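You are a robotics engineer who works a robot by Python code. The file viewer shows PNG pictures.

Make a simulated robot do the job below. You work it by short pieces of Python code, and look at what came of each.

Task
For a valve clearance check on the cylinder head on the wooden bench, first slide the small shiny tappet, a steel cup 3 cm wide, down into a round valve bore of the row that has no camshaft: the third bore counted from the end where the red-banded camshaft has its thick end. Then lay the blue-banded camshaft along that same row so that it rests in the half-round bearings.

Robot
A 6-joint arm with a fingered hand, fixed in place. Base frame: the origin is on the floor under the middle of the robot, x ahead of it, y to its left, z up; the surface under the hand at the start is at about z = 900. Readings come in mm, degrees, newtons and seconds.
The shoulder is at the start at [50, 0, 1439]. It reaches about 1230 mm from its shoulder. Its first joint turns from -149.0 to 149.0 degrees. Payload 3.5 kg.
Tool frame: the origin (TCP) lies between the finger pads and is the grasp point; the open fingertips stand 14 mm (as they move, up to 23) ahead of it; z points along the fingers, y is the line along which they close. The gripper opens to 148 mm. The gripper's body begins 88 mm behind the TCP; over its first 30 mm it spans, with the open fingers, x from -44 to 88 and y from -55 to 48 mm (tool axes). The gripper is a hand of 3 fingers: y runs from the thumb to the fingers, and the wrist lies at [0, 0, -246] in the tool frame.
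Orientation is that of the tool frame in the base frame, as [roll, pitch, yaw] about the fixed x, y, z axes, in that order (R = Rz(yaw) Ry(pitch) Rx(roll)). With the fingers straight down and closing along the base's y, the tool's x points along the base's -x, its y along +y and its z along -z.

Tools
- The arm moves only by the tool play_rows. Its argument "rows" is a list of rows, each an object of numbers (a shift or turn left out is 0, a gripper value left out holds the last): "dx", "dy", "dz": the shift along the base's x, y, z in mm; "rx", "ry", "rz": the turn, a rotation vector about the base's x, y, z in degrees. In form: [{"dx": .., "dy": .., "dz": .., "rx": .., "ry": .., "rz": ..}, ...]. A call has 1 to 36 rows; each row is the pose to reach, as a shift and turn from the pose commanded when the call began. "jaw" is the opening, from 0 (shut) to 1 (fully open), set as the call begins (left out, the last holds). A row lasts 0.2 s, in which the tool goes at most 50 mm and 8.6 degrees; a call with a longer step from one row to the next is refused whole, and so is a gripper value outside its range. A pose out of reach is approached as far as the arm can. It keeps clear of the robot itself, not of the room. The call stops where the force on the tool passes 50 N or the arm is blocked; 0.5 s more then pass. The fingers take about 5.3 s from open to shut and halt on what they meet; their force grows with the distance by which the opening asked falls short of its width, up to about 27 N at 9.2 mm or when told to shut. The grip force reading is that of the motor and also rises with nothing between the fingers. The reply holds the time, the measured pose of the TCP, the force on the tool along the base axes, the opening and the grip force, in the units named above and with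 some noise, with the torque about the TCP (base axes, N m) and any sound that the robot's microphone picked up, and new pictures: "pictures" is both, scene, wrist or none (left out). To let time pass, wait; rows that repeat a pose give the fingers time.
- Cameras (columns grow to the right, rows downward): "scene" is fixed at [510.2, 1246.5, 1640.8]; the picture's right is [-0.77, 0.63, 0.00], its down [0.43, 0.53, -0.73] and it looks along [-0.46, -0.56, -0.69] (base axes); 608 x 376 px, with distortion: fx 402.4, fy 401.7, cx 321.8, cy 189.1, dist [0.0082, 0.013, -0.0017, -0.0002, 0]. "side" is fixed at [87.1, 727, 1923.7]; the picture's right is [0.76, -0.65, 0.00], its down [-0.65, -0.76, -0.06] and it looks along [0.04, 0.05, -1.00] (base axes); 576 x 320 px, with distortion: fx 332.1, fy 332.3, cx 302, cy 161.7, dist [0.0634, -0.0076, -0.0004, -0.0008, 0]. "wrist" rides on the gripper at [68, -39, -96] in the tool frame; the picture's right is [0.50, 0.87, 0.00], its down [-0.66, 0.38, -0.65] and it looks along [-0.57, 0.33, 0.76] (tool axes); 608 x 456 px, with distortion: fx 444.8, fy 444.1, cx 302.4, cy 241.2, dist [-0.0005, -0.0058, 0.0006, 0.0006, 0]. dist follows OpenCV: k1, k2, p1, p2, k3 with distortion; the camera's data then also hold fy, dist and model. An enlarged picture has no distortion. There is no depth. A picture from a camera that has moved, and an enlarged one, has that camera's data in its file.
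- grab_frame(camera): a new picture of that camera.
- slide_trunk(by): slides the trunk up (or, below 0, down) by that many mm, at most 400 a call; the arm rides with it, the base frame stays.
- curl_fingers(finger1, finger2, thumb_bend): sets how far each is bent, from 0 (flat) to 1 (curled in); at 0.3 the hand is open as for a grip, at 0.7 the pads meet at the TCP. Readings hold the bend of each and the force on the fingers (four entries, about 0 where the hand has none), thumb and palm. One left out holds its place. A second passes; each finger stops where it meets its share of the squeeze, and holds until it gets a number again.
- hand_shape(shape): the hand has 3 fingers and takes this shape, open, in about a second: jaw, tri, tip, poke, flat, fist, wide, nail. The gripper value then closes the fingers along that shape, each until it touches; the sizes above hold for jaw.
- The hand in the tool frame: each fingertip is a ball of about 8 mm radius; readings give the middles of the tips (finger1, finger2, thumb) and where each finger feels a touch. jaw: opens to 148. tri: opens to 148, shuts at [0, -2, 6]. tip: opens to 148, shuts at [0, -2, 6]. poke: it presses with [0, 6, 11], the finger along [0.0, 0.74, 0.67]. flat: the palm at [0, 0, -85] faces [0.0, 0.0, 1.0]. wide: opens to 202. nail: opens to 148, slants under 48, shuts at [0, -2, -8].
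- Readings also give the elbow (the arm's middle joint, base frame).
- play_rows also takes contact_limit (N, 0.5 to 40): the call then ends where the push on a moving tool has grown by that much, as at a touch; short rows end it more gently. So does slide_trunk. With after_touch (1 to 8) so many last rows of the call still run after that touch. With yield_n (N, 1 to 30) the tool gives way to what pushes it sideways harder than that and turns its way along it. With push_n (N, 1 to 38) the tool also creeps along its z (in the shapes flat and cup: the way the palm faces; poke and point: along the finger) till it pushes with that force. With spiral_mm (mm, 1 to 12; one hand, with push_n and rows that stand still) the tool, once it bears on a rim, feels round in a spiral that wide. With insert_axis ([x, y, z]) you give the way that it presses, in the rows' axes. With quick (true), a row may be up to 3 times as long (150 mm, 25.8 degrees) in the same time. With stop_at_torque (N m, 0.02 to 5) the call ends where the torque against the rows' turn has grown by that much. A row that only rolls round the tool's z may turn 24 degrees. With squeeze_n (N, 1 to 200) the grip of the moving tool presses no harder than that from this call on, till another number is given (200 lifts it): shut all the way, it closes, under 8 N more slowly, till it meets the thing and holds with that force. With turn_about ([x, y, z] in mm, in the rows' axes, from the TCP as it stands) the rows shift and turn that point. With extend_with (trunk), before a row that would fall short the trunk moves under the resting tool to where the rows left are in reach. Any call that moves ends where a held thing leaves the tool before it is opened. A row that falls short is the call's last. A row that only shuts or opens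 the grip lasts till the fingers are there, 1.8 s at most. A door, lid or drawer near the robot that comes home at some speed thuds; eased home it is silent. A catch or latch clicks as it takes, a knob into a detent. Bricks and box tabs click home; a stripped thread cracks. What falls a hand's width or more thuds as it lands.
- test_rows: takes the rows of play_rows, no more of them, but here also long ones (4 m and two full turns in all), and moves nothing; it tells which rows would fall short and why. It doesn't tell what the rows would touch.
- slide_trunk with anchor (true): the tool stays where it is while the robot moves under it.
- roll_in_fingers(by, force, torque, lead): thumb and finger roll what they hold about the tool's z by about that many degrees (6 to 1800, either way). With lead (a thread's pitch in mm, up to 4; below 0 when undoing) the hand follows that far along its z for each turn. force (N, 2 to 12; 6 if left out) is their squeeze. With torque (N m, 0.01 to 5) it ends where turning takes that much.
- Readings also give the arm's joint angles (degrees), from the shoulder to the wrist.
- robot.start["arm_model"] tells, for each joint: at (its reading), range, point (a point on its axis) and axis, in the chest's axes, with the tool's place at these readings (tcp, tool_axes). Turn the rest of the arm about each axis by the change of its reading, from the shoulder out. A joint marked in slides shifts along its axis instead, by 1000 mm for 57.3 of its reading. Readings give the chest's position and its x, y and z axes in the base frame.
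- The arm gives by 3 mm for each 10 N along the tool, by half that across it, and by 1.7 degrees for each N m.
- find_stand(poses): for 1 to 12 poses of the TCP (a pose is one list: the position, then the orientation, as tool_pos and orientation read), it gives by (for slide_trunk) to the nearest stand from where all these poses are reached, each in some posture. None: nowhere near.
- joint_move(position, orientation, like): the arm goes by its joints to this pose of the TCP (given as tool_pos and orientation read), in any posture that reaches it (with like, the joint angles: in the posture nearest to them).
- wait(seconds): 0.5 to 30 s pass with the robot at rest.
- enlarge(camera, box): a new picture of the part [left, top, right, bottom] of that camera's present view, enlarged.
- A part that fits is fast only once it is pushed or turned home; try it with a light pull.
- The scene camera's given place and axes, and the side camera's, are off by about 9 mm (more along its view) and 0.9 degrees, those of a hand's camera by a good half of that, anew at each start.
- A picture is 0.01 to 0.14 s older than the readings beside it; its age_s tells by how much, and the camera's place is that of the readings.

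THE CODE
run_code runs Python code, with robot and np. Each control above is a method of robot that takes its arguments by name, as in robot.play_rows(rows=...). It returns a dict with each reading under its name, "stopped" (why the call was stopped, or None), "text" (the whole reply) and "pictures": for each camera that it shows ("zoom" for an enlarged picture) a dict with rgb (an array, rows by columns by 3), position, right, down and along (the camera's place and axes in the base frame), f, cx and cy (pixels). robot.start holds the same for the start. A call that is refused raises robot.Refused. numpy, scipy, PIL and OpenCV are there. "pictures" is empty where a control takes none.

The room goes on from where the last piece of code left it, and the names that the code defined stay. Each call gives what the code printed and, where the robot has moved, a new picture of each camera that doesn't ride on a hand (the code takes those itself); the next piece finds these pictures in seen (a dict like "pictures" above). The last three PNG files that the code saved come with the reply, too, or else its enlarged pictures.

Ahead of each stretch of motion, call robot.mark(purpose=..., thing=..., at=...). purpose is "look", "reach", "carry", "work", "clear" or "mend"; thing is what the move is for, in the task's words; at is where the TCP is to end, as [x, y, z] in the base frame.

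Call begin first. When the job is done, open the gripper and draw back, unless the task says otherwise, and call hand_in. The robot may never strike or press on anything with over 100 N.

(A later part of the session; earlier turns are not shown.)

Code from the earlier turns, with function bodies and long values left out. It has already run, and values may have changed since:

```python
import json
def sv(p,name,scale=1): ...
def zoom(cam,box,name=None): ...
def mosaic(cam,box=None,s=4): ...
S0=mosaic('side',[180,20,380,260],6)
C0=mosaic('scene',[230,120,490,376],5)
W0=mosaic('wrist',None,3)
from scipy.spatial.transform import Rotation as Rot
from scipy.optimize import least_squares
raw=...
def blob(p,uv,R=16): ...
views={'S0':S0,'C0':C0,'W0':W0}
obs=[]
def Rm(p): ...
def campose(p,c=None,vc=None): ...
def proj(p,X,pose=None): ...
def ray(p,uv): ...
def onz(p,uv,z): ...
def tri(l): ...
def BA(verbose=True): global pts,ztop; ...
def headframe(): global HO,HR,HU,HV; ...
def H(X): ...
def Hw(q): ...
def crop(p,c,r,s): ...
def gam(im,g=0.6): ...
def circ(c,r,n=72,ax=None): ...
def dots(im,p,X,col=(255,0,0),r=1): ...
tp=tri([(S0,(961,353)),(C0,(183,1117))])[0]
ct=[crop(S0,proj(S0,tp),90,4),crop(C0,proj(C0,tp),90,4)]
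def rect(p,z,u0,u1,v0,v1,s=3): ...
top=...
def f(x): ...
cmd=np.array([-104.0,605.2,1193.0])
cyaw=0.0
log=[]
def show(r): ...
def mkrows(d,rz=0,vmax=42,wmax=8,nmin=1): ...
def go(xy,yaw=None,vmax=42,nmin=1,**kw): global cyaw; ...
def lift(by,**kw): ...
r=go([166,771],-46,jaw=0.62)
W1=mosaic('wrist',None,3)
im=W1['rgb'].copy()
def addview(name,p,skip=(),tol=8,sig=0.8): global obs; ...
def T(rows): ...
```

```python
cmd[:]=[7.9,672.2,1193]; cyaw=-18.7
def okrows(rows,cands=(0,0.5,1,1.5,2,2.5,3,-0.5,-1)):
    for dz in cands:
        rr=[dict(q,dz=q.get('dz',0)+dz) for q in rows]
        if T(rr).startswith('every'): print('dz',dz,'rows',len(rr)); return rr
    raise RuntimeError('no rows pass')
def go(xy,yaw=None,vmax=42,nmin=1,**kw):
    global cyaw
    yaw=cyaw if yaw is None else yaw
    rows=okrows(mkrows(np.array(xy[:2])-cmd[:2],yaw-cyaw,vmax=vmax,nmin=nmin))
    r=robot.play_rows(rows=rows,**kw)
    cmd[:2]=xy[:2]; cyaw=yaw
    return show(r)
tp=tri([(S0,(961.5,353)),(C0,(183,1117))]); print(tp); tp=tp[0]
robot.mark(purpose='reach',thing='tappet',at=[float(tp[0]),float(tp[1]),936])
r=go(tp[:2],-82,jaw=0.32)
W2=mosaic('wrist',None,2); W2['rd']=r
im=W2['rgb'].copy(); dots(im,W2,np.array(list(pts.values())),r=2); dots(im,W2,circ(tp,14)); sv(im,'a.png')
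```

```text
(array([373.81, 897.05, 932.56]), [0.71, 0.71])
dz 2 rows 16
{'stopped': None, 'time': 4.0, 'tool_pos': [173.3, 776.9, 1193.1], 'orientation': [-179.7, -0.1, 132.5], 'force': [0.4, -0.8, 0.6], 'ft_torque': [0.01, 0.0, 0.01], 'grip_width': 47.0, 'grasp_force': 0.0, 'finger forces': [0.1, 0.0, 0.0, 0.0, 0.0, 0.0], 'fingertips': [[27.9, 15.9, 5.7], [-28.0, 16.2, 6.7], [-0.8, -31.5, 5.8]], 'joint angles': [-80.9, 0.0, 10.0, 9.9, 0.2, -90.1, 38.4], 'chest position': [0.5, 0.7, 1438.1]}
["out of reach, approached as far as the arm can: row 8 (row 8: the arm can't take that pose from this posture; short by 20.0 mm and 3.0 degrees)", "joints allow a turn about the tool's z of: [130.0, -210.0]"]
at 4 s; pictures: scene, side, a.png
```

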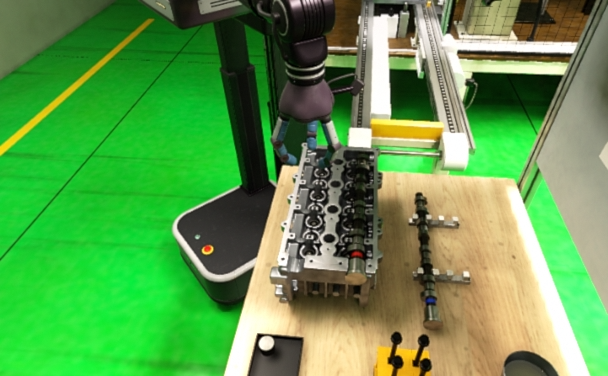

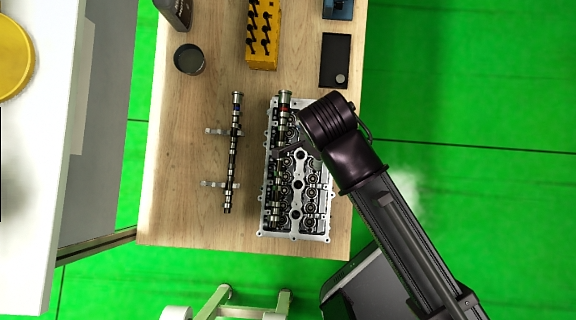

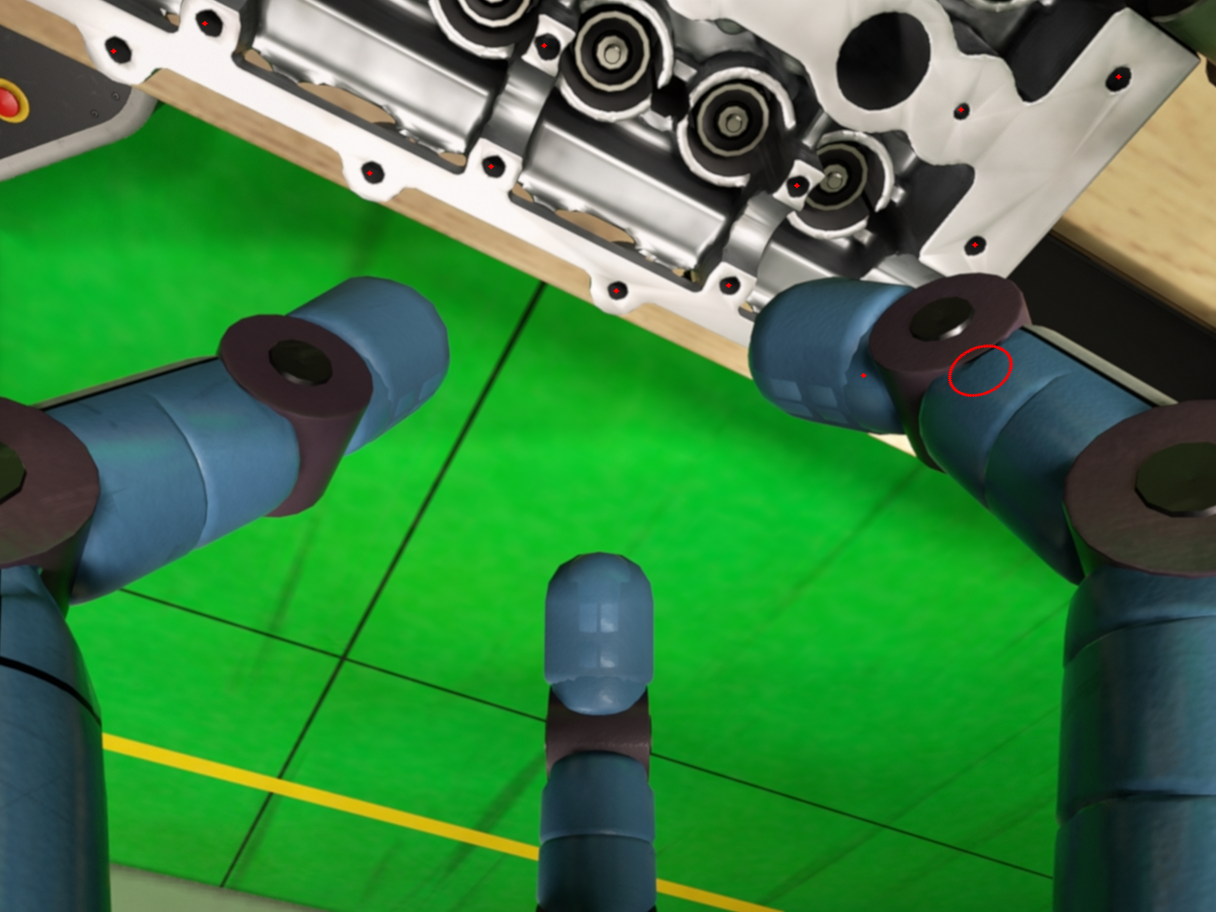

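```python
cmd[:]=[173.3,776.9,1193]; cyaw=-47.5
W2=mosaic('wrist',[0,0,608,200],3); W2['rd']=r
addview('W2',W2,skip=('E0o',),tol=10); BA(); headframe()
print(robot.test_rows(rows=[{}])['text'])
import re
def nf(rows):
    t=robot.test_rows(rows=rows)['text']
    if t.startswith('every'): return 0
    return len(re.match(r'would fall short: row ([\d, ]+)',t).group(1).split(','))
for dz in (-8,8): print(dz,T([{'dz':dz}]))
for vm in (42,30,20,12):
    out=[]
    for dz in (-1,0,0.5,1,1.5,2,2.5,3,3.5,4):
        rows=mkrows(tp[:2]-cmd[:2],-82-cyaw,vmax=vm)
        out.append(nf([dict(q,dz=dz) for q in rows]))
    print(vm,len(rows),out)
```

```text
W2 ['E3o', 'E2o', 'E2i', 'E1o', 'E1i', 'E0i', 'R0i', 'm1', 'e1', 'e2', 'e3']
S0 34 rms 0.34 max 1.2 E4i
C0 34 rms 0.2 max 0.5 m3
W0 27 rms 0.2 max 0.4 R2i
W1 26 rms 0.2 max 0.5 m1
W2 11 rms 0.21 max 0.3 E1i
side [ 0.09 -3.62 -7.09 -0.24 -0.45 -0.2 ] sd [3.48 3.07 4.07 0.19 0.23 0.18]
scene [-7.62 -0.41  4.05  0.95 -0.46  0.17] sd [3.19 2.62 4.33 0.07 0.14 0.14]
wrist [ 0.4  -1.21 -0.99 -0.03 -0.15 -0.47] sd [1.68 2.05 2.5  0.08 0.13 0.15]
W0 [-0.02 -0.39  0.31  0.06 -0.03 -0.01]
W1 [ 0.11  0.08  0.09 -0.04 -0.    0.08]
W2 [-0.08  0.26 -0.43 -0.02  0.02 -0.11]
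ztop 1038.867393567995 E2i [ 154.1  763.7 1038.9] sd [1.45 1.71 2.88]
head dir 45.05578542910153 pitch 79.95095921864379 origin [ 154.14  763.66 1038.87]
every row is in reach
fingertips at the last pose, as now bent (base frame): [[167.0, 805.0, 1189.0], [205.0, 764.0, 1189.0], [151.0, 752.0, 1189.0]]
-8 would fall short: row 1 (row 1: the arm can't take that pose from this posture; short by 7.0 mm and 0.0 degrees; no clear posture reaches the last pose from here; with ex
8 would fall short: row 1 (row 1: the arm can't take that pose from this posture; short by 9.0 mm and 0.0 degrees; no clear posture reaches the last pose from here; it does
42 9 [0, 0, 0, 0, 3, 6, 7, 9, 9, 9]
30 12 [0, 0, 0, 1, 6, 10, 11, 12, 12, 12]
20 18 [1, 5, 6, 8, 13, 16, 18, 18, 18, 18]
12 30 [1, 15, 18, 22, 28, 29, 30, 30, 30, 30]
at 4 s; pictures: scene, side, 156_zoom.png, 157_zoom.png, 158_zoom.png
```

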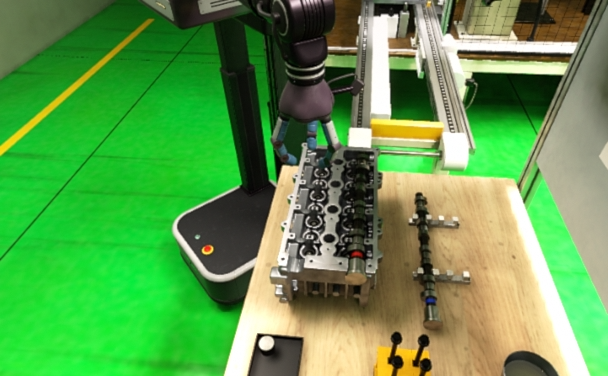

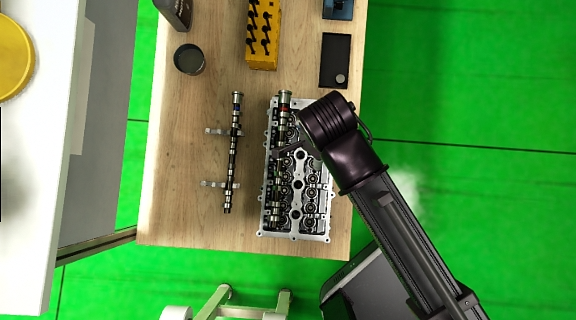

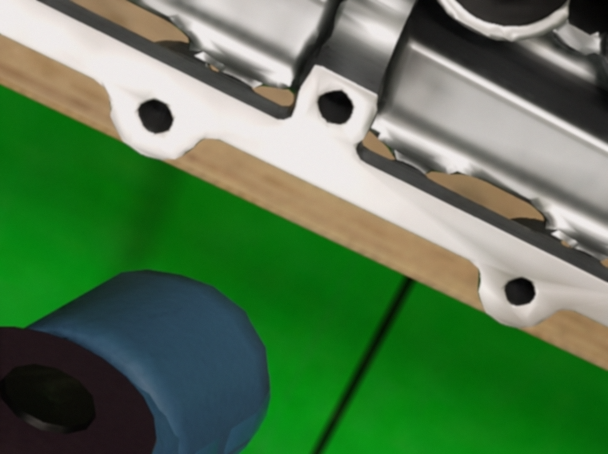

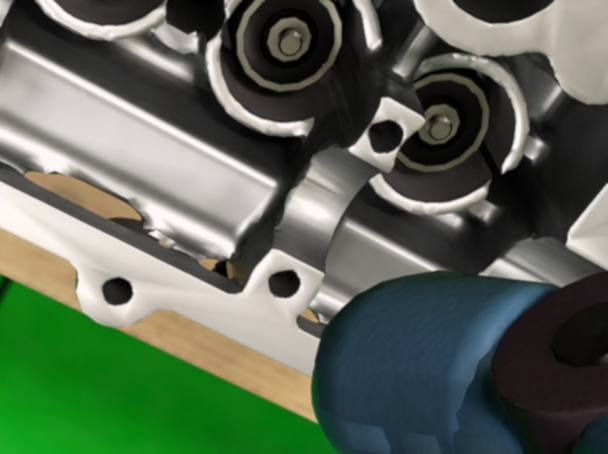

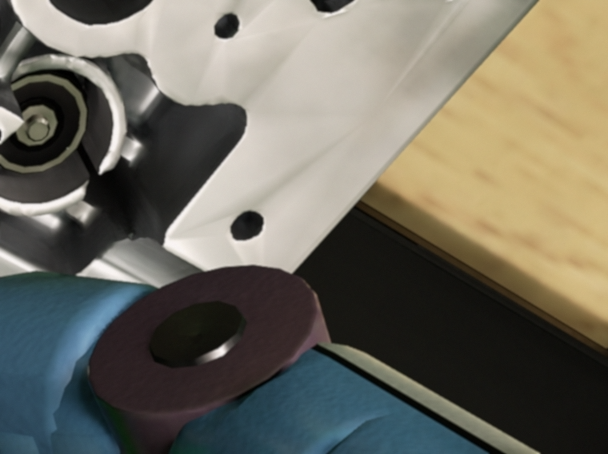

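```python
def det(rows):
    t=robot.test_rows(rows=rows)['text']
    if t.startswith('every'): return 'ok'
    return re.match(r'would fall short: row ([\d, ]+)',t).group(1).replace(' ','')+' '+re.search(r'short by [\d.]+ mm and [\d.]+',t).group(0)[9:]
for vm in (48,30,20,12):
    rows=mkrows(tp[:2]-cmd[:2],-82-cyaw,vmax=vm)
    print('vm',vm,len(rows))
    for dz in (-3,-2.5,-2,-1.5,-1.2,-1,-0.5,0,1,2):
        print('  ',dz,det([dict(q,dz=dz) for q in rows]))
for dz in (-2,-1.2,0,1): print('still',dz,det([dict(dz=dz)]*30))
print(log[-1]['text'])
```

```text
vm 48 8
   -3 5,6,7 20.0 mm and 3.0
   -2.5 5 10.0 mm and 2.0
   -2 ok
   -1.5 ok
   -1.2 ok
   -1 ok
   -0.5 ok
   0 ok
   1 2 9.0 mm and 1.0
   2 1,2,3,4,8 6.0 mm and 1.0
vm 30 12
   -3 5,6 9.0 mm and 1.0
   -2.5 ok
   -2 ok
   -1.5 ok
   -1.2 ok
   -1 ok
   -0.5 ok
   0 ok
   1 12 6.0 mm and 1.0
   2 1,2,3,4,7,8,9,10,11,12 4.0 mm and 0.0
vm 20 18
   -3 ok
   -2.5 ok
   -2 ok
   -1.5 ok
   -1.2 ok
   -1 16 9.0 mm and 1.0
   -0.5 14,15,16,17,18 8.0 mm and 1.0
   0 14,15,16,17,18 16.0 mm and 2.0
   1 8,12,13,14,15,16,17,18 10.0 mm and 1.0
   2 2,3,4,6,7,8,9,10,11,12,13,14,15,16,17,18 5.0 mm and 1.0
vm 12 30
   -3 ok
   -2.5 ok
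   -2 ok
   -1.5 ok
   -1.2 ok
   -1 16 11.0 mm and 2.0
   -0.5 14,16,17,18,19,21,25,26,27 13.0 mm and 2.0
   0 14,15,16,17,18,19,20,21,22,23,24,25,26,27,30 13.0 mm and 2.0
   1 8,10,11,12,13,14,15,16,17,18,19,20,21,22,23,24,25,26,27,28,29,30 10.0 mm and 1.0
   2 2,3,4,5,6,7,8,9,10,11,12,13,14,15,16,17,18,19,20,21,22,23,24,25,26,27,28,29,30 4.0 mm and 0.0
still -2 ok
still -1.2 ok
still 0 ok
still 1 ok
time: 4.0
tool_pos: [173.3, 776.9, 1193.1]
orientation: [-179.7, -0.1, 132.5]
force: [0.4, -0.8, 0.6]
ft_torque: [0.01, 0.0, 0.01]
grip_width: 47.0
grasp_force: 0.0
shape: jaw
bend: [0.57, 0.57, 0.57]
finger forces: [0.1, 0.0, 0.0, 0.0, 0.0, 0.0]
fingertips: [[27.9, 15.9, 5.7], [-28.0, 16.2, 6.7], [-0.8, -31.5, 5.8]]
joint angles: [-80.9, 0.0, 10.0, 9.9, 0.2, -90.1, 38.4]
elbow: [158.6, 677.5, 1440.4]
out of reach, approached as far as the arm can: row 8 (row 8: the arm can't take that pose from this posture; short by 20.0 mm and 3.0 degrees)
joints allow a turn about the tool's z of: [130.0, -210.0]
trunk travel left (down, up): [-954.0, 16.0]
chest position: [0.5, 0.7, 1438.1]
chest axes: [[1.0, 0.0, 0.0001], [0.0, 1.0, -0.0001], [-0.0001, 0.0001, 1.0]]
at 4 s; pictures: scene, side
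```

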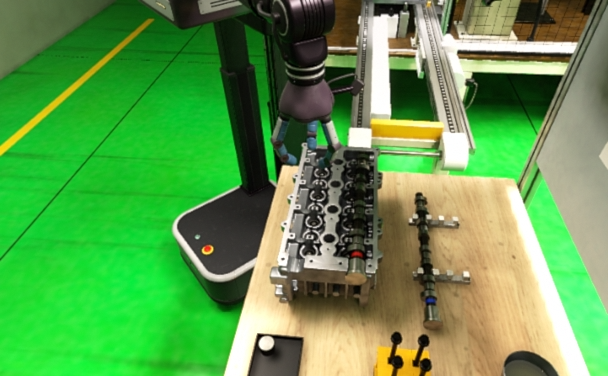

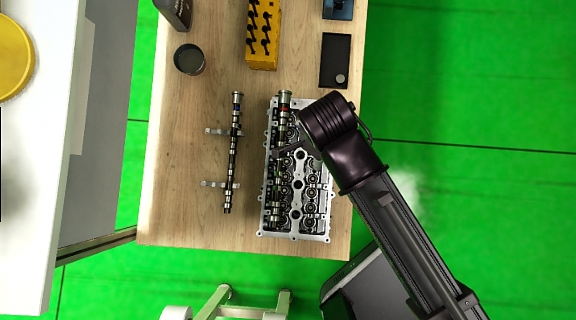

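```python
def okrows(rows,cands=np.arange(-3.5,3.6,0.5)):
    ok=[dz for dz in cands if nf([dict(q,dz=float(q.get('dz',0)+dz)) for q in rows])==0]
    if not ok: raise RuntimeError('no rows pass')
    dz=float(np.median(ok)); print('ok',np.array(ok),'dz',dz,'rows',len(rows))
    return [dict(q,dz=q.get('dz',0)+dz) for q in rows]
def go(xy,yaw=None,vmax=28,nmin=1,dz=None,**kw):
    global cyaw
    yaw=cyaw if yaw is None else yaw
    rows=mkrows(np.array(xy[:2])-cmd[:2],yaw-cyaw,vmax=vmax,nmin=nmin)
    rows=okrows(rows) if dz is None else [dict(q,dz=dz) for q in rows]
    r=robot.play_rows(rows=rows,**kw)
    if 'out of reach' in r['text'] or r['stopped']:
        cmd[:2]=r['tool_pos'][:2]; cyaw=(r['orientation'][2]-180-cyaw+180)%360-180+cyaw
    else: cmd[:2]=xy[:2]; cyaw=yaw
    return show(r)
tp=tri([(S0,(961.5,353)),(C0,(183,1117))]); print(tp); tp=tp[0]
r=go(tp[:2],-82,dz=-1.7)
W3=mosaic('wrist',[152,0,456,228],4); W3['rd']=r
im=W3['rgb'].copy(); dots(im,W3,circ(tp,14,24)); sv(im,'a.png')
```

```text
(array([374.89, 897.  , 931.45]), [0.69, 0.69])
{'stopped': None, 'time': 7.0, 'tool_pos': [375.7, 893.0, 1193.4], 'orientation': [-179.9, 0.4, 98.2], 'force': [-0.8, 0.4, 0.0], 'ft_torque': [0.0, 0.0, -0.01], 'grip_width': 47.0, 'grasp_force': 0.0, 'finger forces': [0.0, 0.1, 0.1, 0.0, 0.0, 0.1], 'fingertips': [[27.9, 15.9, 5.7], [-28.0, 16.2, 6.7], [-0.8, -31.5, 5.8]], 'joint angles': [-70.0, 0.0, 14.7, 14.6, -0.1, -90.3, 61.8], 'chest position': [0.6, 0.9, 1438.1]}
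["joints allow a turn about the tool's z of: [110.0, -230.0]"]
at 7 s; pictures: scene, side, a.png
```

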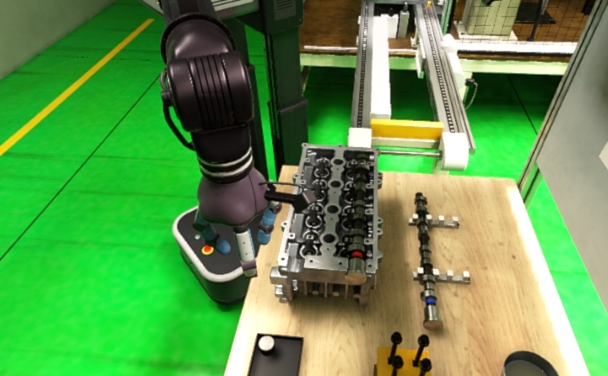

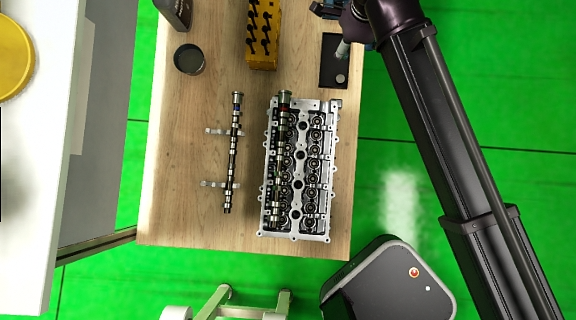

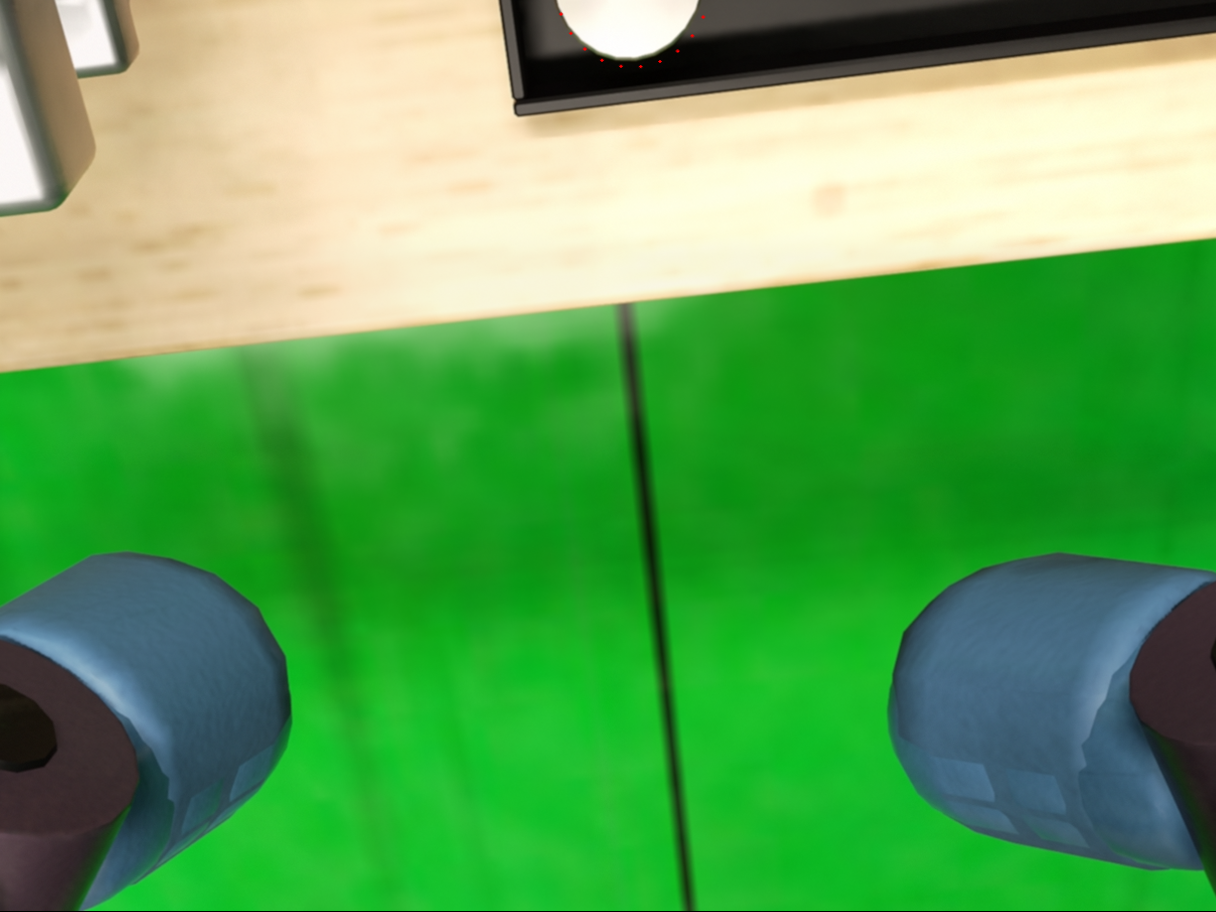

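```python
def aim():
    # commanded fingertip centroid from dithered tests (nothing moves)
    v=[]
    for k in np.arange(5)/5-0.4:
        t=robot.test_rows(rows=[dict(dx=float(k),dy=float(k),dz=float(k))])['text']
        v.append(np.array(json.loads(t.split('(base frame): ')[1].split('\n')[0])).mean(0)-k)
    return np.mean(v,0)
print('aim',aim())
r=lift(-232)
print('aim',aim())
W4=mosaic('wrist',None,3); W4['rd']=r
C4=mosaic('scene',[210,250,330,376],6)
im=W4['rgb'].copy(); dots(im,W4,circ(tp,14,24),r=2); sv(gam(im,.7),'a.png',0.75); sv(gam(C4['rgb'],.7),'b.png')
```

```text
aim [ 375.73  893.73 1187.6 ]
{'stopped': None, 'time': 10.1, 'tool_pos': [376.9, 893.6, 960.5], 'orientation': [180.0, 0.4, 98.3], 'force': [-0.8, 0.3, 0.6], 'ft_torque': [0.03, 0.01, -0.01], 'grip_width': 47.0, 'grasp_force': 0.0, 'finger forces': [0.0, 0.0, 0.0, 0.0, 0.0, 0.0], 'fingertips': [[27.9, 15.9, 5.7], [-28.0, 16.2, 6.7], [-0.8, -31.5, 5.8]], 'joint angles': [-70.0, 0.0, 14.7, 14.6, -0.1, -90.3, 61.7], 'chest position': [-0.7, -0.1, 1206.5]}
aim [375.87 893.27 955.4 ]
at 10 s; pictures: scene, side, a.png, b.png
```

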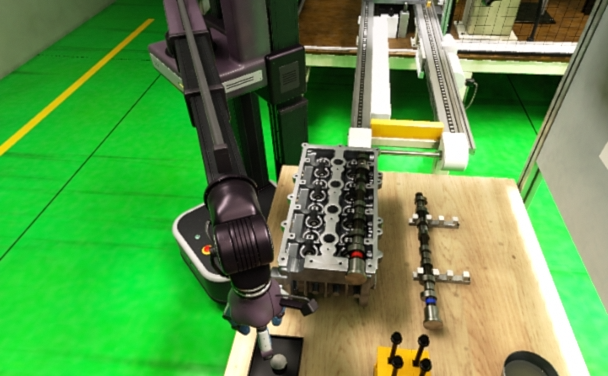

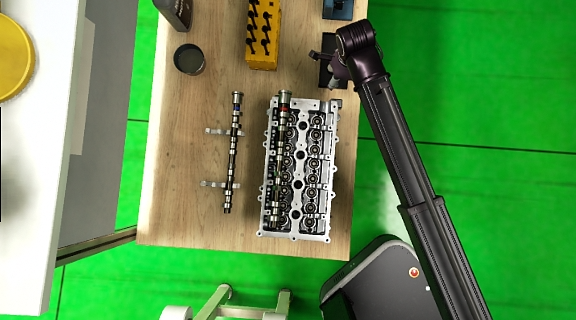

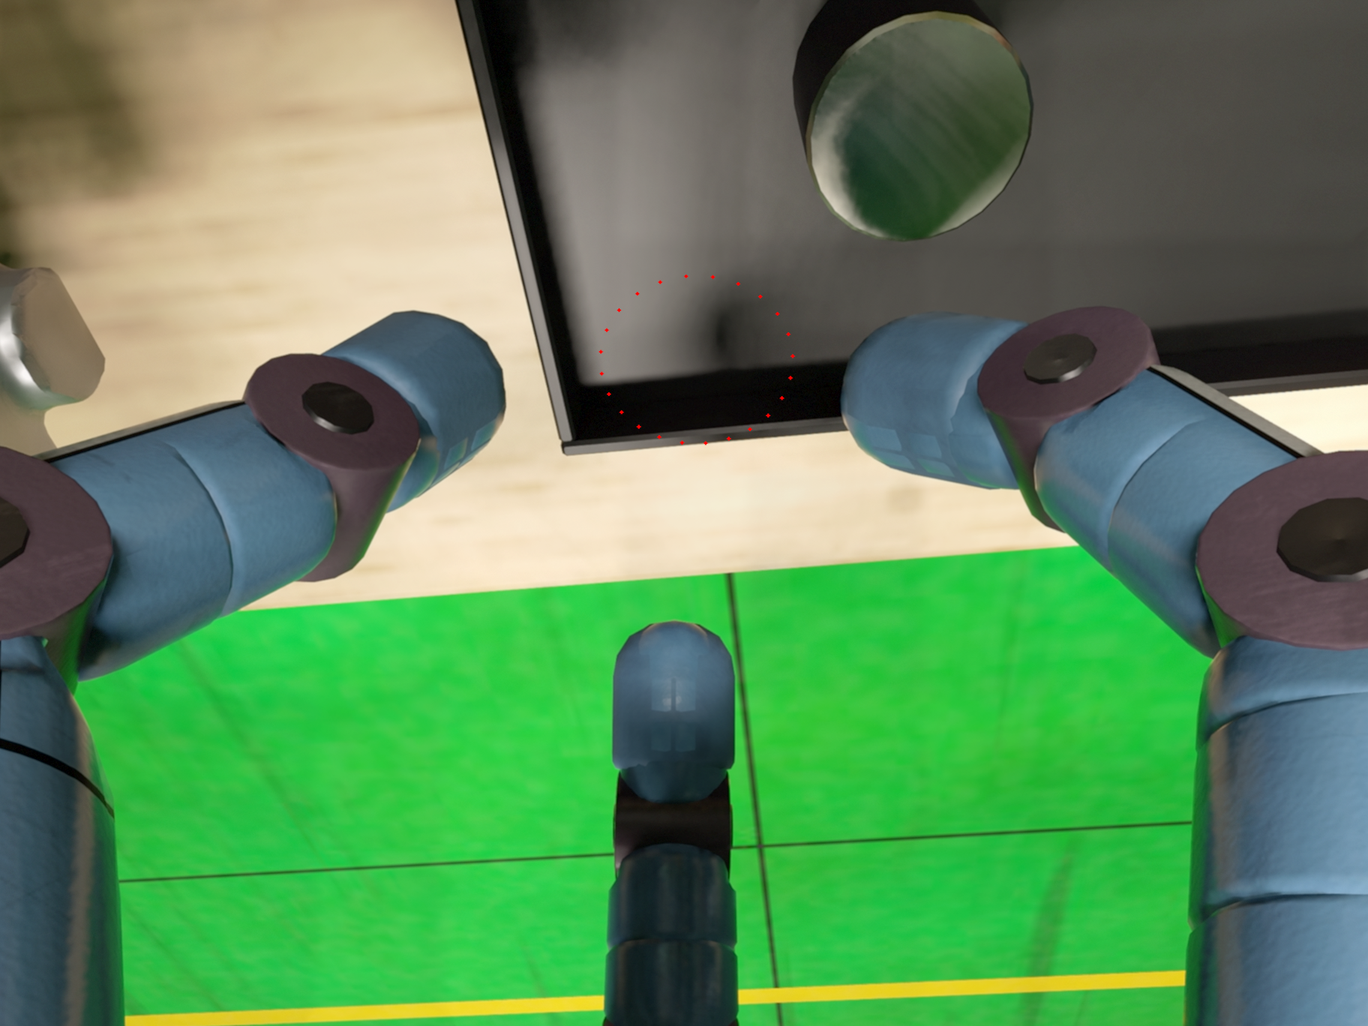

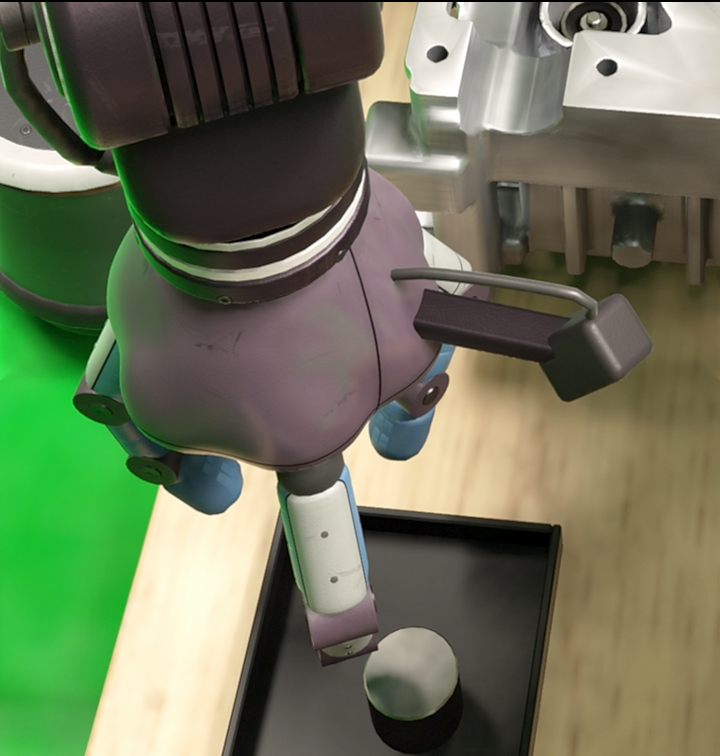

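```python
print(log[-1]['text'])
W4b=mosaic('wrist',[330,0,482,114],4); S4=mosaic('side',[290,30,386,100],6)
sv(gam(W4b['rgb'],.5),'a.png',2); sv(gam(S4['rgb'],.6),'b.png',2)
c4=crop(C4,(412,680),80,5); sv(gam(c4['rgb'],.5),'c.png')
print(tri([(W4,np.array([920,126])/0.75),(C4,(411,674))]))
```

```text
time: 10.1
tool_pos: [376.9, 893.6, 960.5]
orientation: [180.0, 0.4, 98.3]
force: [-0.8, 0.3, 0.6]
ft_torque: [0.03, 0.01, -0.01]
grip_width: 47.0
grasp_force: 0.0
shape: jaw
bend: [0.57, 0.57, 0.57]
finger forces: [0.0, 0.0, 0.0, 0.0, 0.0, 0.0]
fingertips: [[27.9, 15.9, 5.7], [-28.0, 16.2, 6.7], [-0.8, -31.5, 5.8]]
joint angles: [-70.0, 0.0, 14.7, 14.6, -0.1, -90.3, 61.7]
elbow: [342.1, 802.0, 1206.6]
trunk travel left (down, up): [-722.0, 248.0]
chest position: [-0.7, -0.1, 1206.5]
chest axes: [[1.0, 0.0, 0.0], [0.0, 1.0, -0.0002], [0.0, 0.0002, 1.0]]
(array([376.48, 939.61, 928.48]), [0.66, 0.66])
at 10 s; pictures: a.png, b.png, c.png
```

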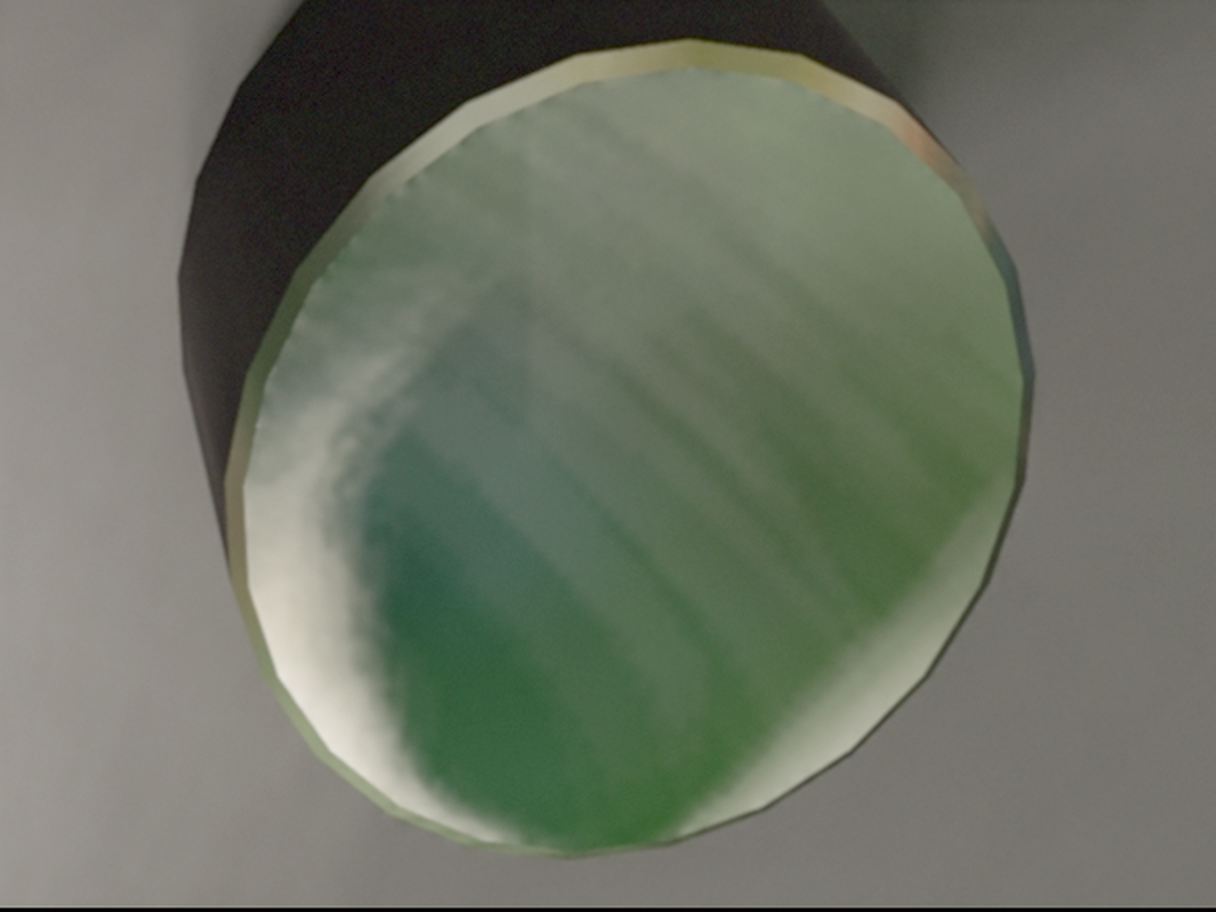

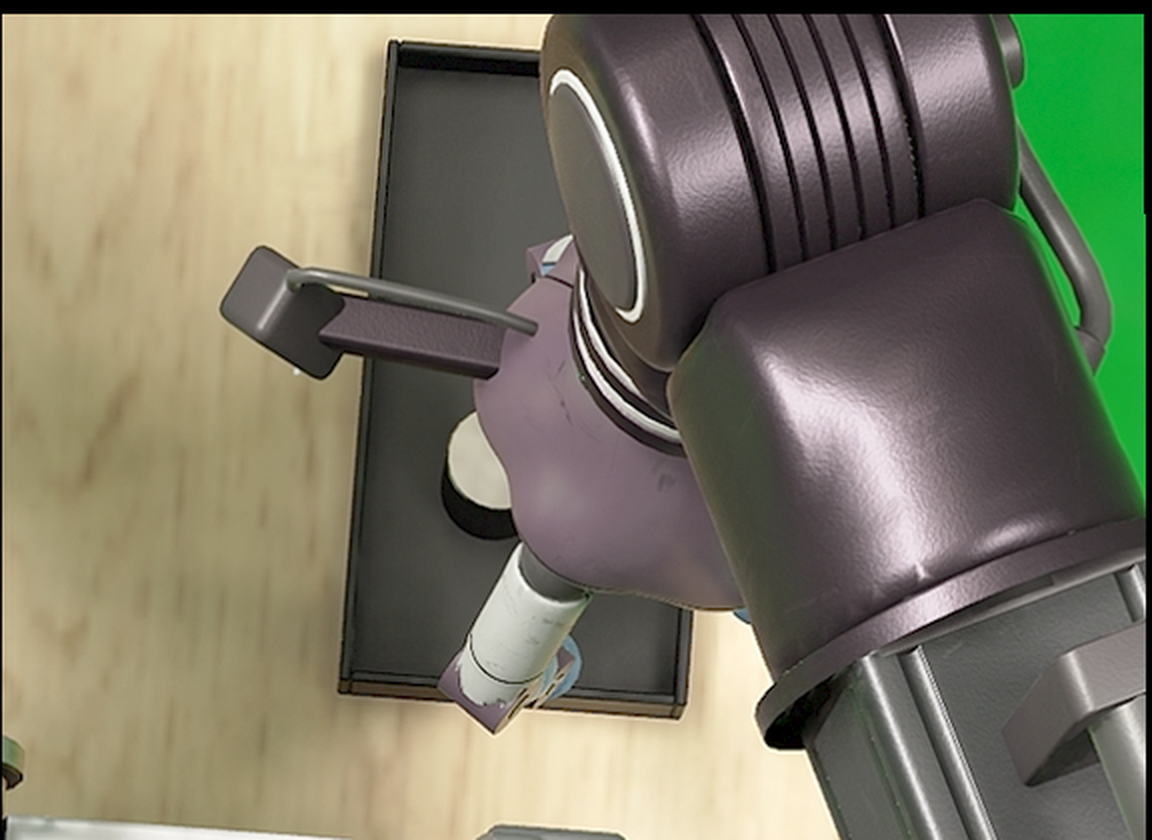

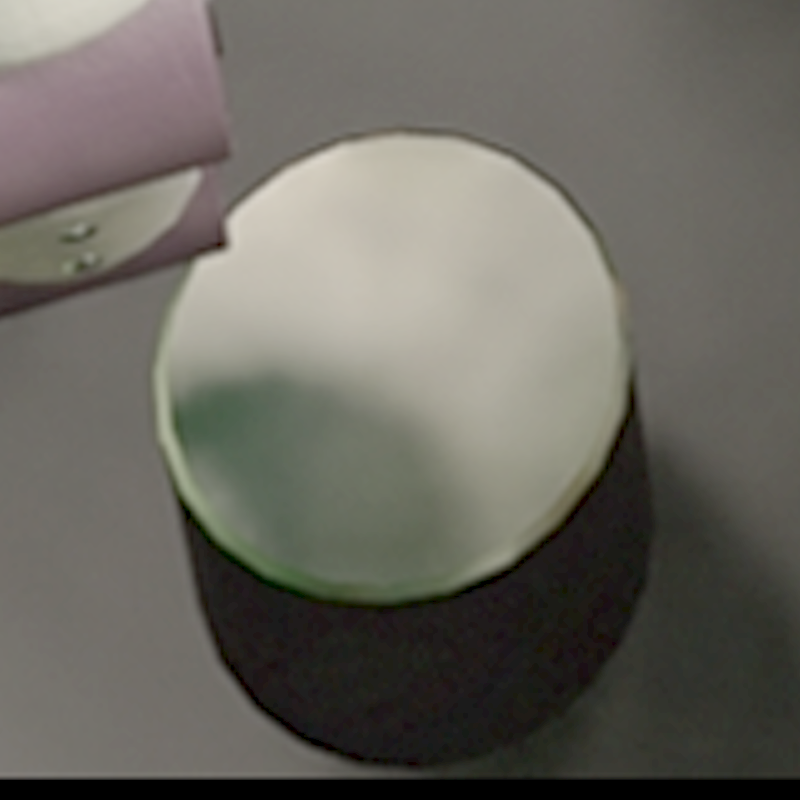

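```python
def fitc(p,L,z):
    P=np.array([onz(p,uv,z)[:2] for uv in L])
    s=least_squares(lambda x:np.linalg.norm(P-x[:2],axis=1)-x[2],[*P.mean(0),14])
    return np.array([*s.x[:2],z]),s.x[2],np.abs(s.fun).max()
def conv(p,q,uv): return (np.array(uv,float)-[p['cx'],p['cy']])*q['f']/p['f']+[q['cx'],q['cy']]
def un(L,s): return (np.array(L,float)+0.5)/s-0.5
outer=conv(W4b,W4,un([(689,39),(803,55),(897,101),(968,176),(1016,268),(1035,372),(1025,479),(991,583),(930,677),(852,755),(763,811),(668,848),(569,858),(476,848),(390,814),(317,757),(262,679),(229,585),(226,484),(245,376),(295,272),(370,177),(465,103),(574,55)],2))
botw=conv(W4b,W4,un([(178,277),(196,183),(237,92),(300,5),(185,368)],2))
oc=[(153,380),(170,305),(280,163),(405,127),(520,155),(590,220),(628,300),(634,375),(610,460),(545,545),(460,592),(375,604),(280,585),(205,528),(163,450)]
bc=[(205,620),(250,700),(330,752),(415,767),(510,748),(590,690),(640,600),(656,525)]
views['W3']=W3; views['W4']=W4
obs=[o for o in obs if o[0] not in('tapN','tapO','tray')]
obs+=[('tapN','W4',proj(W4,fitc(W4,outer,929)[0]),0.8),('tapN','C0',proj(C0,fitc(c4,oc,929)[0]),0.6)]
obs+=[('tapO','S0',proj(S0,fitc(*top[0],930)[0]),0.7),('tapO','C0',proj(C0,fitc(*top[1],930)[0]),0.7),('tapO','W3',proj(W3,fitc(W3,[(556,0),(565,26),(588,49),(628,61),(665,50),(688,28),(699,0)],930)[0]),2)]
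obs+=[('tray','W4',un((564,448),.75),2.5),('tray','W3',np.array([516,108.]),2),('tray','C0',conv(ct[1],C0,(907-720,160)),1),('tray','S0',conv(ct[0],S0,(523,594)),1)]
BA(); headframe()
def f(x):
    out=[]
    for p,l,z in ((W4,outer,x[2]-.6),(c4,oc,x[2]-.6),(W4,botw,x[2]-x[4]),(c4,bc,x[2]-x[4])):
        for uv in l: out.append(np.linalg.norm(onz(p,uv,z)[:2]-x[:2])-x[3])
    return np.array(out)
s=least_squares(f,[376,940,929,14,24]); print(s.x,np.abs(s.fun).max()); tap=s.x
print(pts['tapN'],pts['tapO'],pts['tray'])
print('bench corner',tri([(S0,(1014,1438)),(C0,(263,228)),(W0,(229,170))]))
for k in ('W1','W2','W3','W4'):
    p=views[k]; rd=p['rd']; Rt=Rot.from_euler('xyz',rd['orientation'],degrees=True).as_matrix()
    print(k,(p['position']-rd['tool_pos'])@Rt, Rt.T@p['along'])
```

```text
S0 36 rms 0.33 max 1.2 E4i
C0 37 rms 0.23 max 0.7 tray
W0 27 rms 0.2 max 0.4 R2i
W1 26 rms 0.2 max 0.5 m1
W2 11 rms 0.21 max 0.3 E1i
W3 2 rms 1.41 max 1.6 tray
W4 2 rms 0.23 max 0.3 tray
side [ 1.52 -4.63 -7.53 -0.31 -0.59 -0.25] sd [2.55 2.86 3.57 0.17 0.15 0.16]
scene [-6.15 -0.45  3.47  0.94 -0.5   0.13] sd [2.48 2.34 3.1  0.06 0.13 0.12]
wrist [ 0.8  -1.59 -1.48 -0.02 -0.12 -0.52] sd [1.33 2.   2.41 0.07 0.12 0.13]
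W0 [-0.01 -0.35  0.34  0.06 -0.03 -0.  ]
W1 [ 0.11  0.07  0.1  -0.04 -0.    0.09]
W2 [-0.13  0.15 -0.48 -0.    0.02 -0.12]
W3 [ 0.    0.04 -0.01 -0.01  0.   -0.  ]
W4 [ 0.05  0.03  0.01 -0.    0.01 -0.  ]
ztop 1038.7538012885568 E2i [ 153.5  764.2 1038.8] sd [1.13 1.03 2.79]
head dir 45.11741350719002 pitch 80.00555772210103 origin [ 153.51  764.22 1038.75]
[376.2  940.27 930.54  14.14  23.12] 0.3353893336386875
[376.22 940.26 929.94] [374.06 897.42 930.9 ] [373.13 863.86 917.42]
bench corner (array([ 36.33, 460.71, 901.67]), [0.88, 0.53, 0.47])
W1 [ 68.17 -41.04 -97.32] [-0.57  0.33  0.76]
W2 [ 67.36 -40.38 -96.17] [-0.57  0.33  0.76]
W3 [ 67.42 -40.06 -95.7 ] [-0.56  0.33  0.76]
W4 [ 67.03 -40.25 -98.57] [-0.57  0.33  0.76]
at 10 s; pictures: none, as the robot has not moved
```

```python
# tool pose from the wrist camera's reported pose
Rct=Rot.from_matrix([Rot.from_euler('xyz',views[k]['rd']['orientation'],degrees=True).as_matrix().T@Rm(views[k]) for k in ('W1','W2','W3','W4')]).mean().as_matrix()
tct=np.array([67.7,-39.4,-96.3])
def toolpose(p):
    c=p.get('vc',np.zeros(6)); t,R=campose(p,np.zeros(6),c); Rt=R@Rct.T
    return t-Rt@tct,Rt
for k in ('W0','W1','W2','W3','W4'): t,Rt=toolpose(views[k]); print(k,t,Rot.from_matrix(Rt).as_euler('xyz',degrees=True))
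def tips(r,z=6): return np.array([[r*np.cos(a),r*np.sin(a),z] for a in np.radians([30,150,270])])
def sph(im,p,c,r,col=(255,0,0),n=40,rr=1):
    t,_=campose(p); dots(im,p,circ(c,r,n,ax=c-t),col,rr)
t,Rt=toolpose(W4)
im=gam(W4['rgb'],.7); cc=crop(C4,(300,520),180,3); im2=gam(cc['rgb'],.7)
for c in tips(31.6)@Rt.T+t: sph(im,W4,c,8,rr=2); sph(im2,cc,c,8,rr=1.5)
sv(im[300:1100,400:1400],'a.png'); sv(im2,'b.png')
for i in range(4):
    q=robot.grab_frame(camera='wrist'); print(q['pictures']['wrist']['position'],q['text'])
```

```text
W0 [-103.77  604.83 1194.34] [-179.99   -0.06  179.9 ]
W1 [   7.34  671.05 1194.22] [-179.98   -0.2   161.25]
W2 [ 172.68  775.77 1193.56] [-179.66    0.02  132.53]
W3 [ 375.11  892.75 1192.75] [-179.9     0.32   98.22]
W4 [376.05 892.84 962.71] [-179.88    0.4    98.34]
[ 327.3  954.8 1058.6] taken
[ 327.3  954.8 1058.6] taken
[ 327.3  954.8 1058.6] taken
[ 327.3  954.8 1058.6] taken
at 10 s; pictures: a.png, b.png
```

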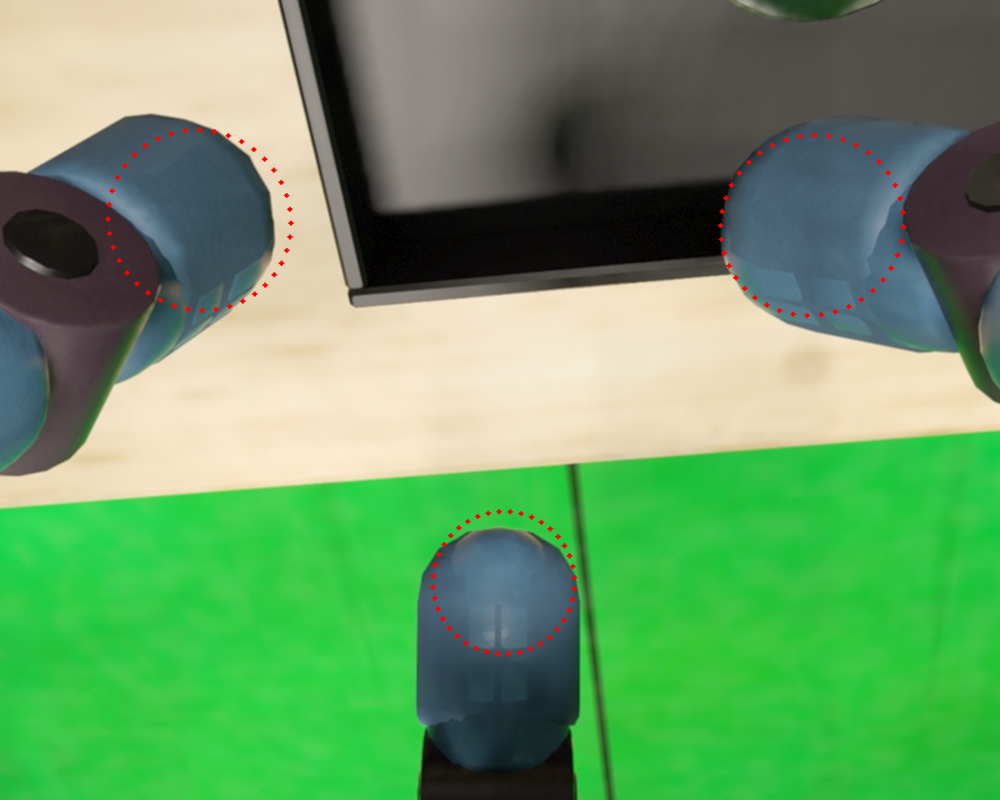

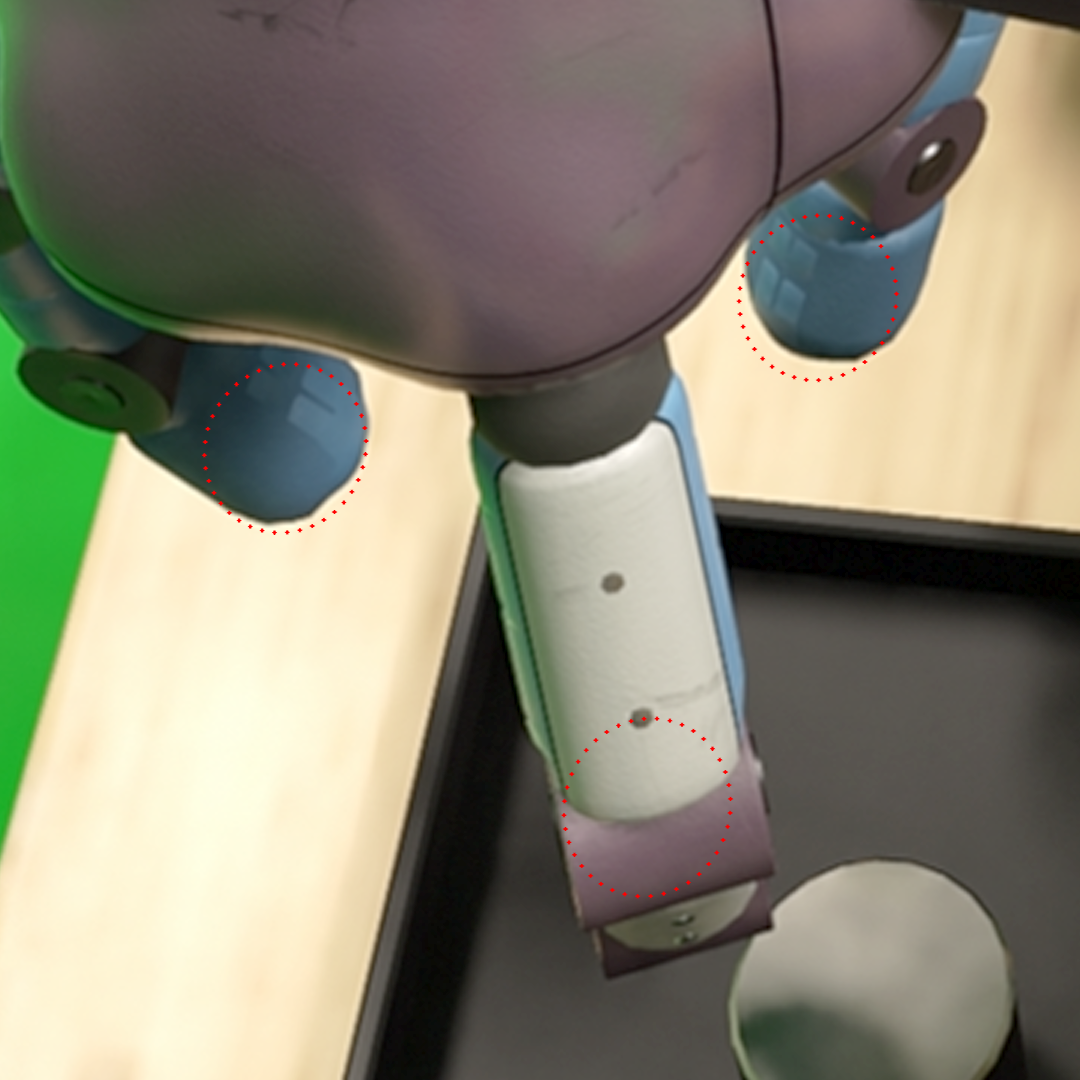

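```python
for dy in (40,44,46,48,50,52,56,60):
    print(dy,[det([dict(q,dz=dz) for q in mkrows([0.6,dy],vmax=18)]) for dz in (-1,-0.5,0,0.5,1)])
```

```text
40 ['ok', 'ok', 'ok', 'ok', 'ok']
44 ['ok', 'ok', 'ok', 'ok', 'ok']
46 ['ok', 'ok', 'ok', 'ok', 'ok']
48 ['5 4.0 mm and 0.0', 'ok', 'ok', 'ok', 'ok']
50 ['5 5.0 mm and 0.0', '5 5.0 mm and 0.0', '5 5.0 mm and 0.0', '5 5.0 mm and 0.0', '5 5.0 mm and 0.0']
52 ['5 6.0 mm and 0.0', '5 6.0 mm and 0.0', '5 6.0 mm and 0.0', '5 6.0 mm and 0.0', '5 6.0 mm and 0.0']
56 ['4,5 6.0 mm and 0.0', '4,5 6.0 mm and 0.0', '4,5 5.0 mm and 0.0', '4,5 6.0 mm and 0.0', '4,5 6.0 mm and 0.0']
60 ['5,6 11.0 mm and 0.0', '5,6 10.0 mm and 0.0', '5,6 10.0 mm and 0.0', '5,6 10.0 mm and 0.0', '5,6 10.0 mm and 0.0']
at 10 s; pictures: scene, side
```

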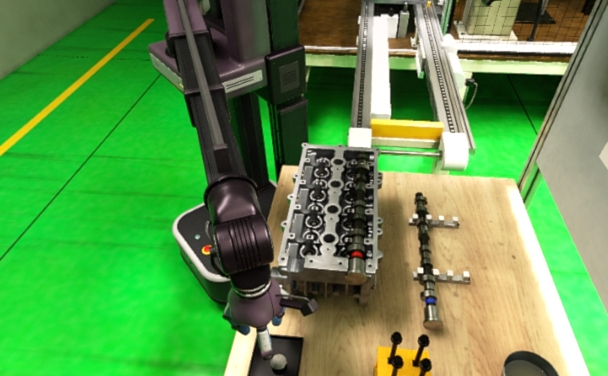

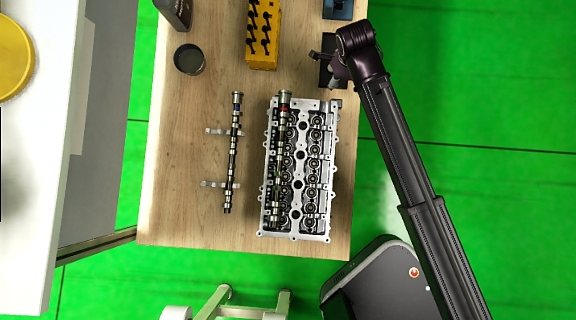

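```python
robot.mark(purpose='reach',thing='tappet',at=[376.4,940.3,931])
rows=mkrows([0.4,47.5],vmax=18)
for q in rows: q['rx']=0.5*q['dy']/47.5
print(det(rows))
r=show(robot.play_rows(rows=rows)); cmd[:2]=[376.2,940.8]
W5=mosaic('wrist',[152,60,456,360],4); W5['rd']=r
t,Rt=toolpose(W5); print(t,Rt[:,2],aim())
im=gam(W5['rgb'],.6); dots(im,W5,circ(tap[:3]-[0,0,.6],14.1,24),r=2)
for c in tips(31.6)@Rt.T+t: sph(im,W5,c,8,rr=2)
sv(im,'a.png')
```

```text
ok
{'stopped': None, 'time': 11.6, 'tool_pos': [375.5, 940.2, 961.4], 'orientation': [179.6, -0.6, 98.3], 'force': [0.2, -0.3, -0.2], 'ft_torque': [-0.03, 0.02, 0.05], 'grip_width': 47.0, 'grasp_force': 0.1, 'finger forces': [0.0, 0.0, 0.1, 0.0, 0.1, 0.0], 'fingertips': [[27.9, 15.9, 5.7], [-28.0, 16.2, 6.7], [-0.8, -31.5, 5.8]], 'joint angles': [-70.9, 0.0, 15.9, 15.8, 0.0, -89.3, 62.5], 'chest position': [-0.7, -0.1, 1206.4]}
["joints allow a turn about the tool's z of: [0.0, 0.0]"]
[376.91 939.84 963.1 ] [ 0.    0.01 -1.  ] [376.27 940.8  955.33]
at 12 s; pictures: scene, side, a.png
```

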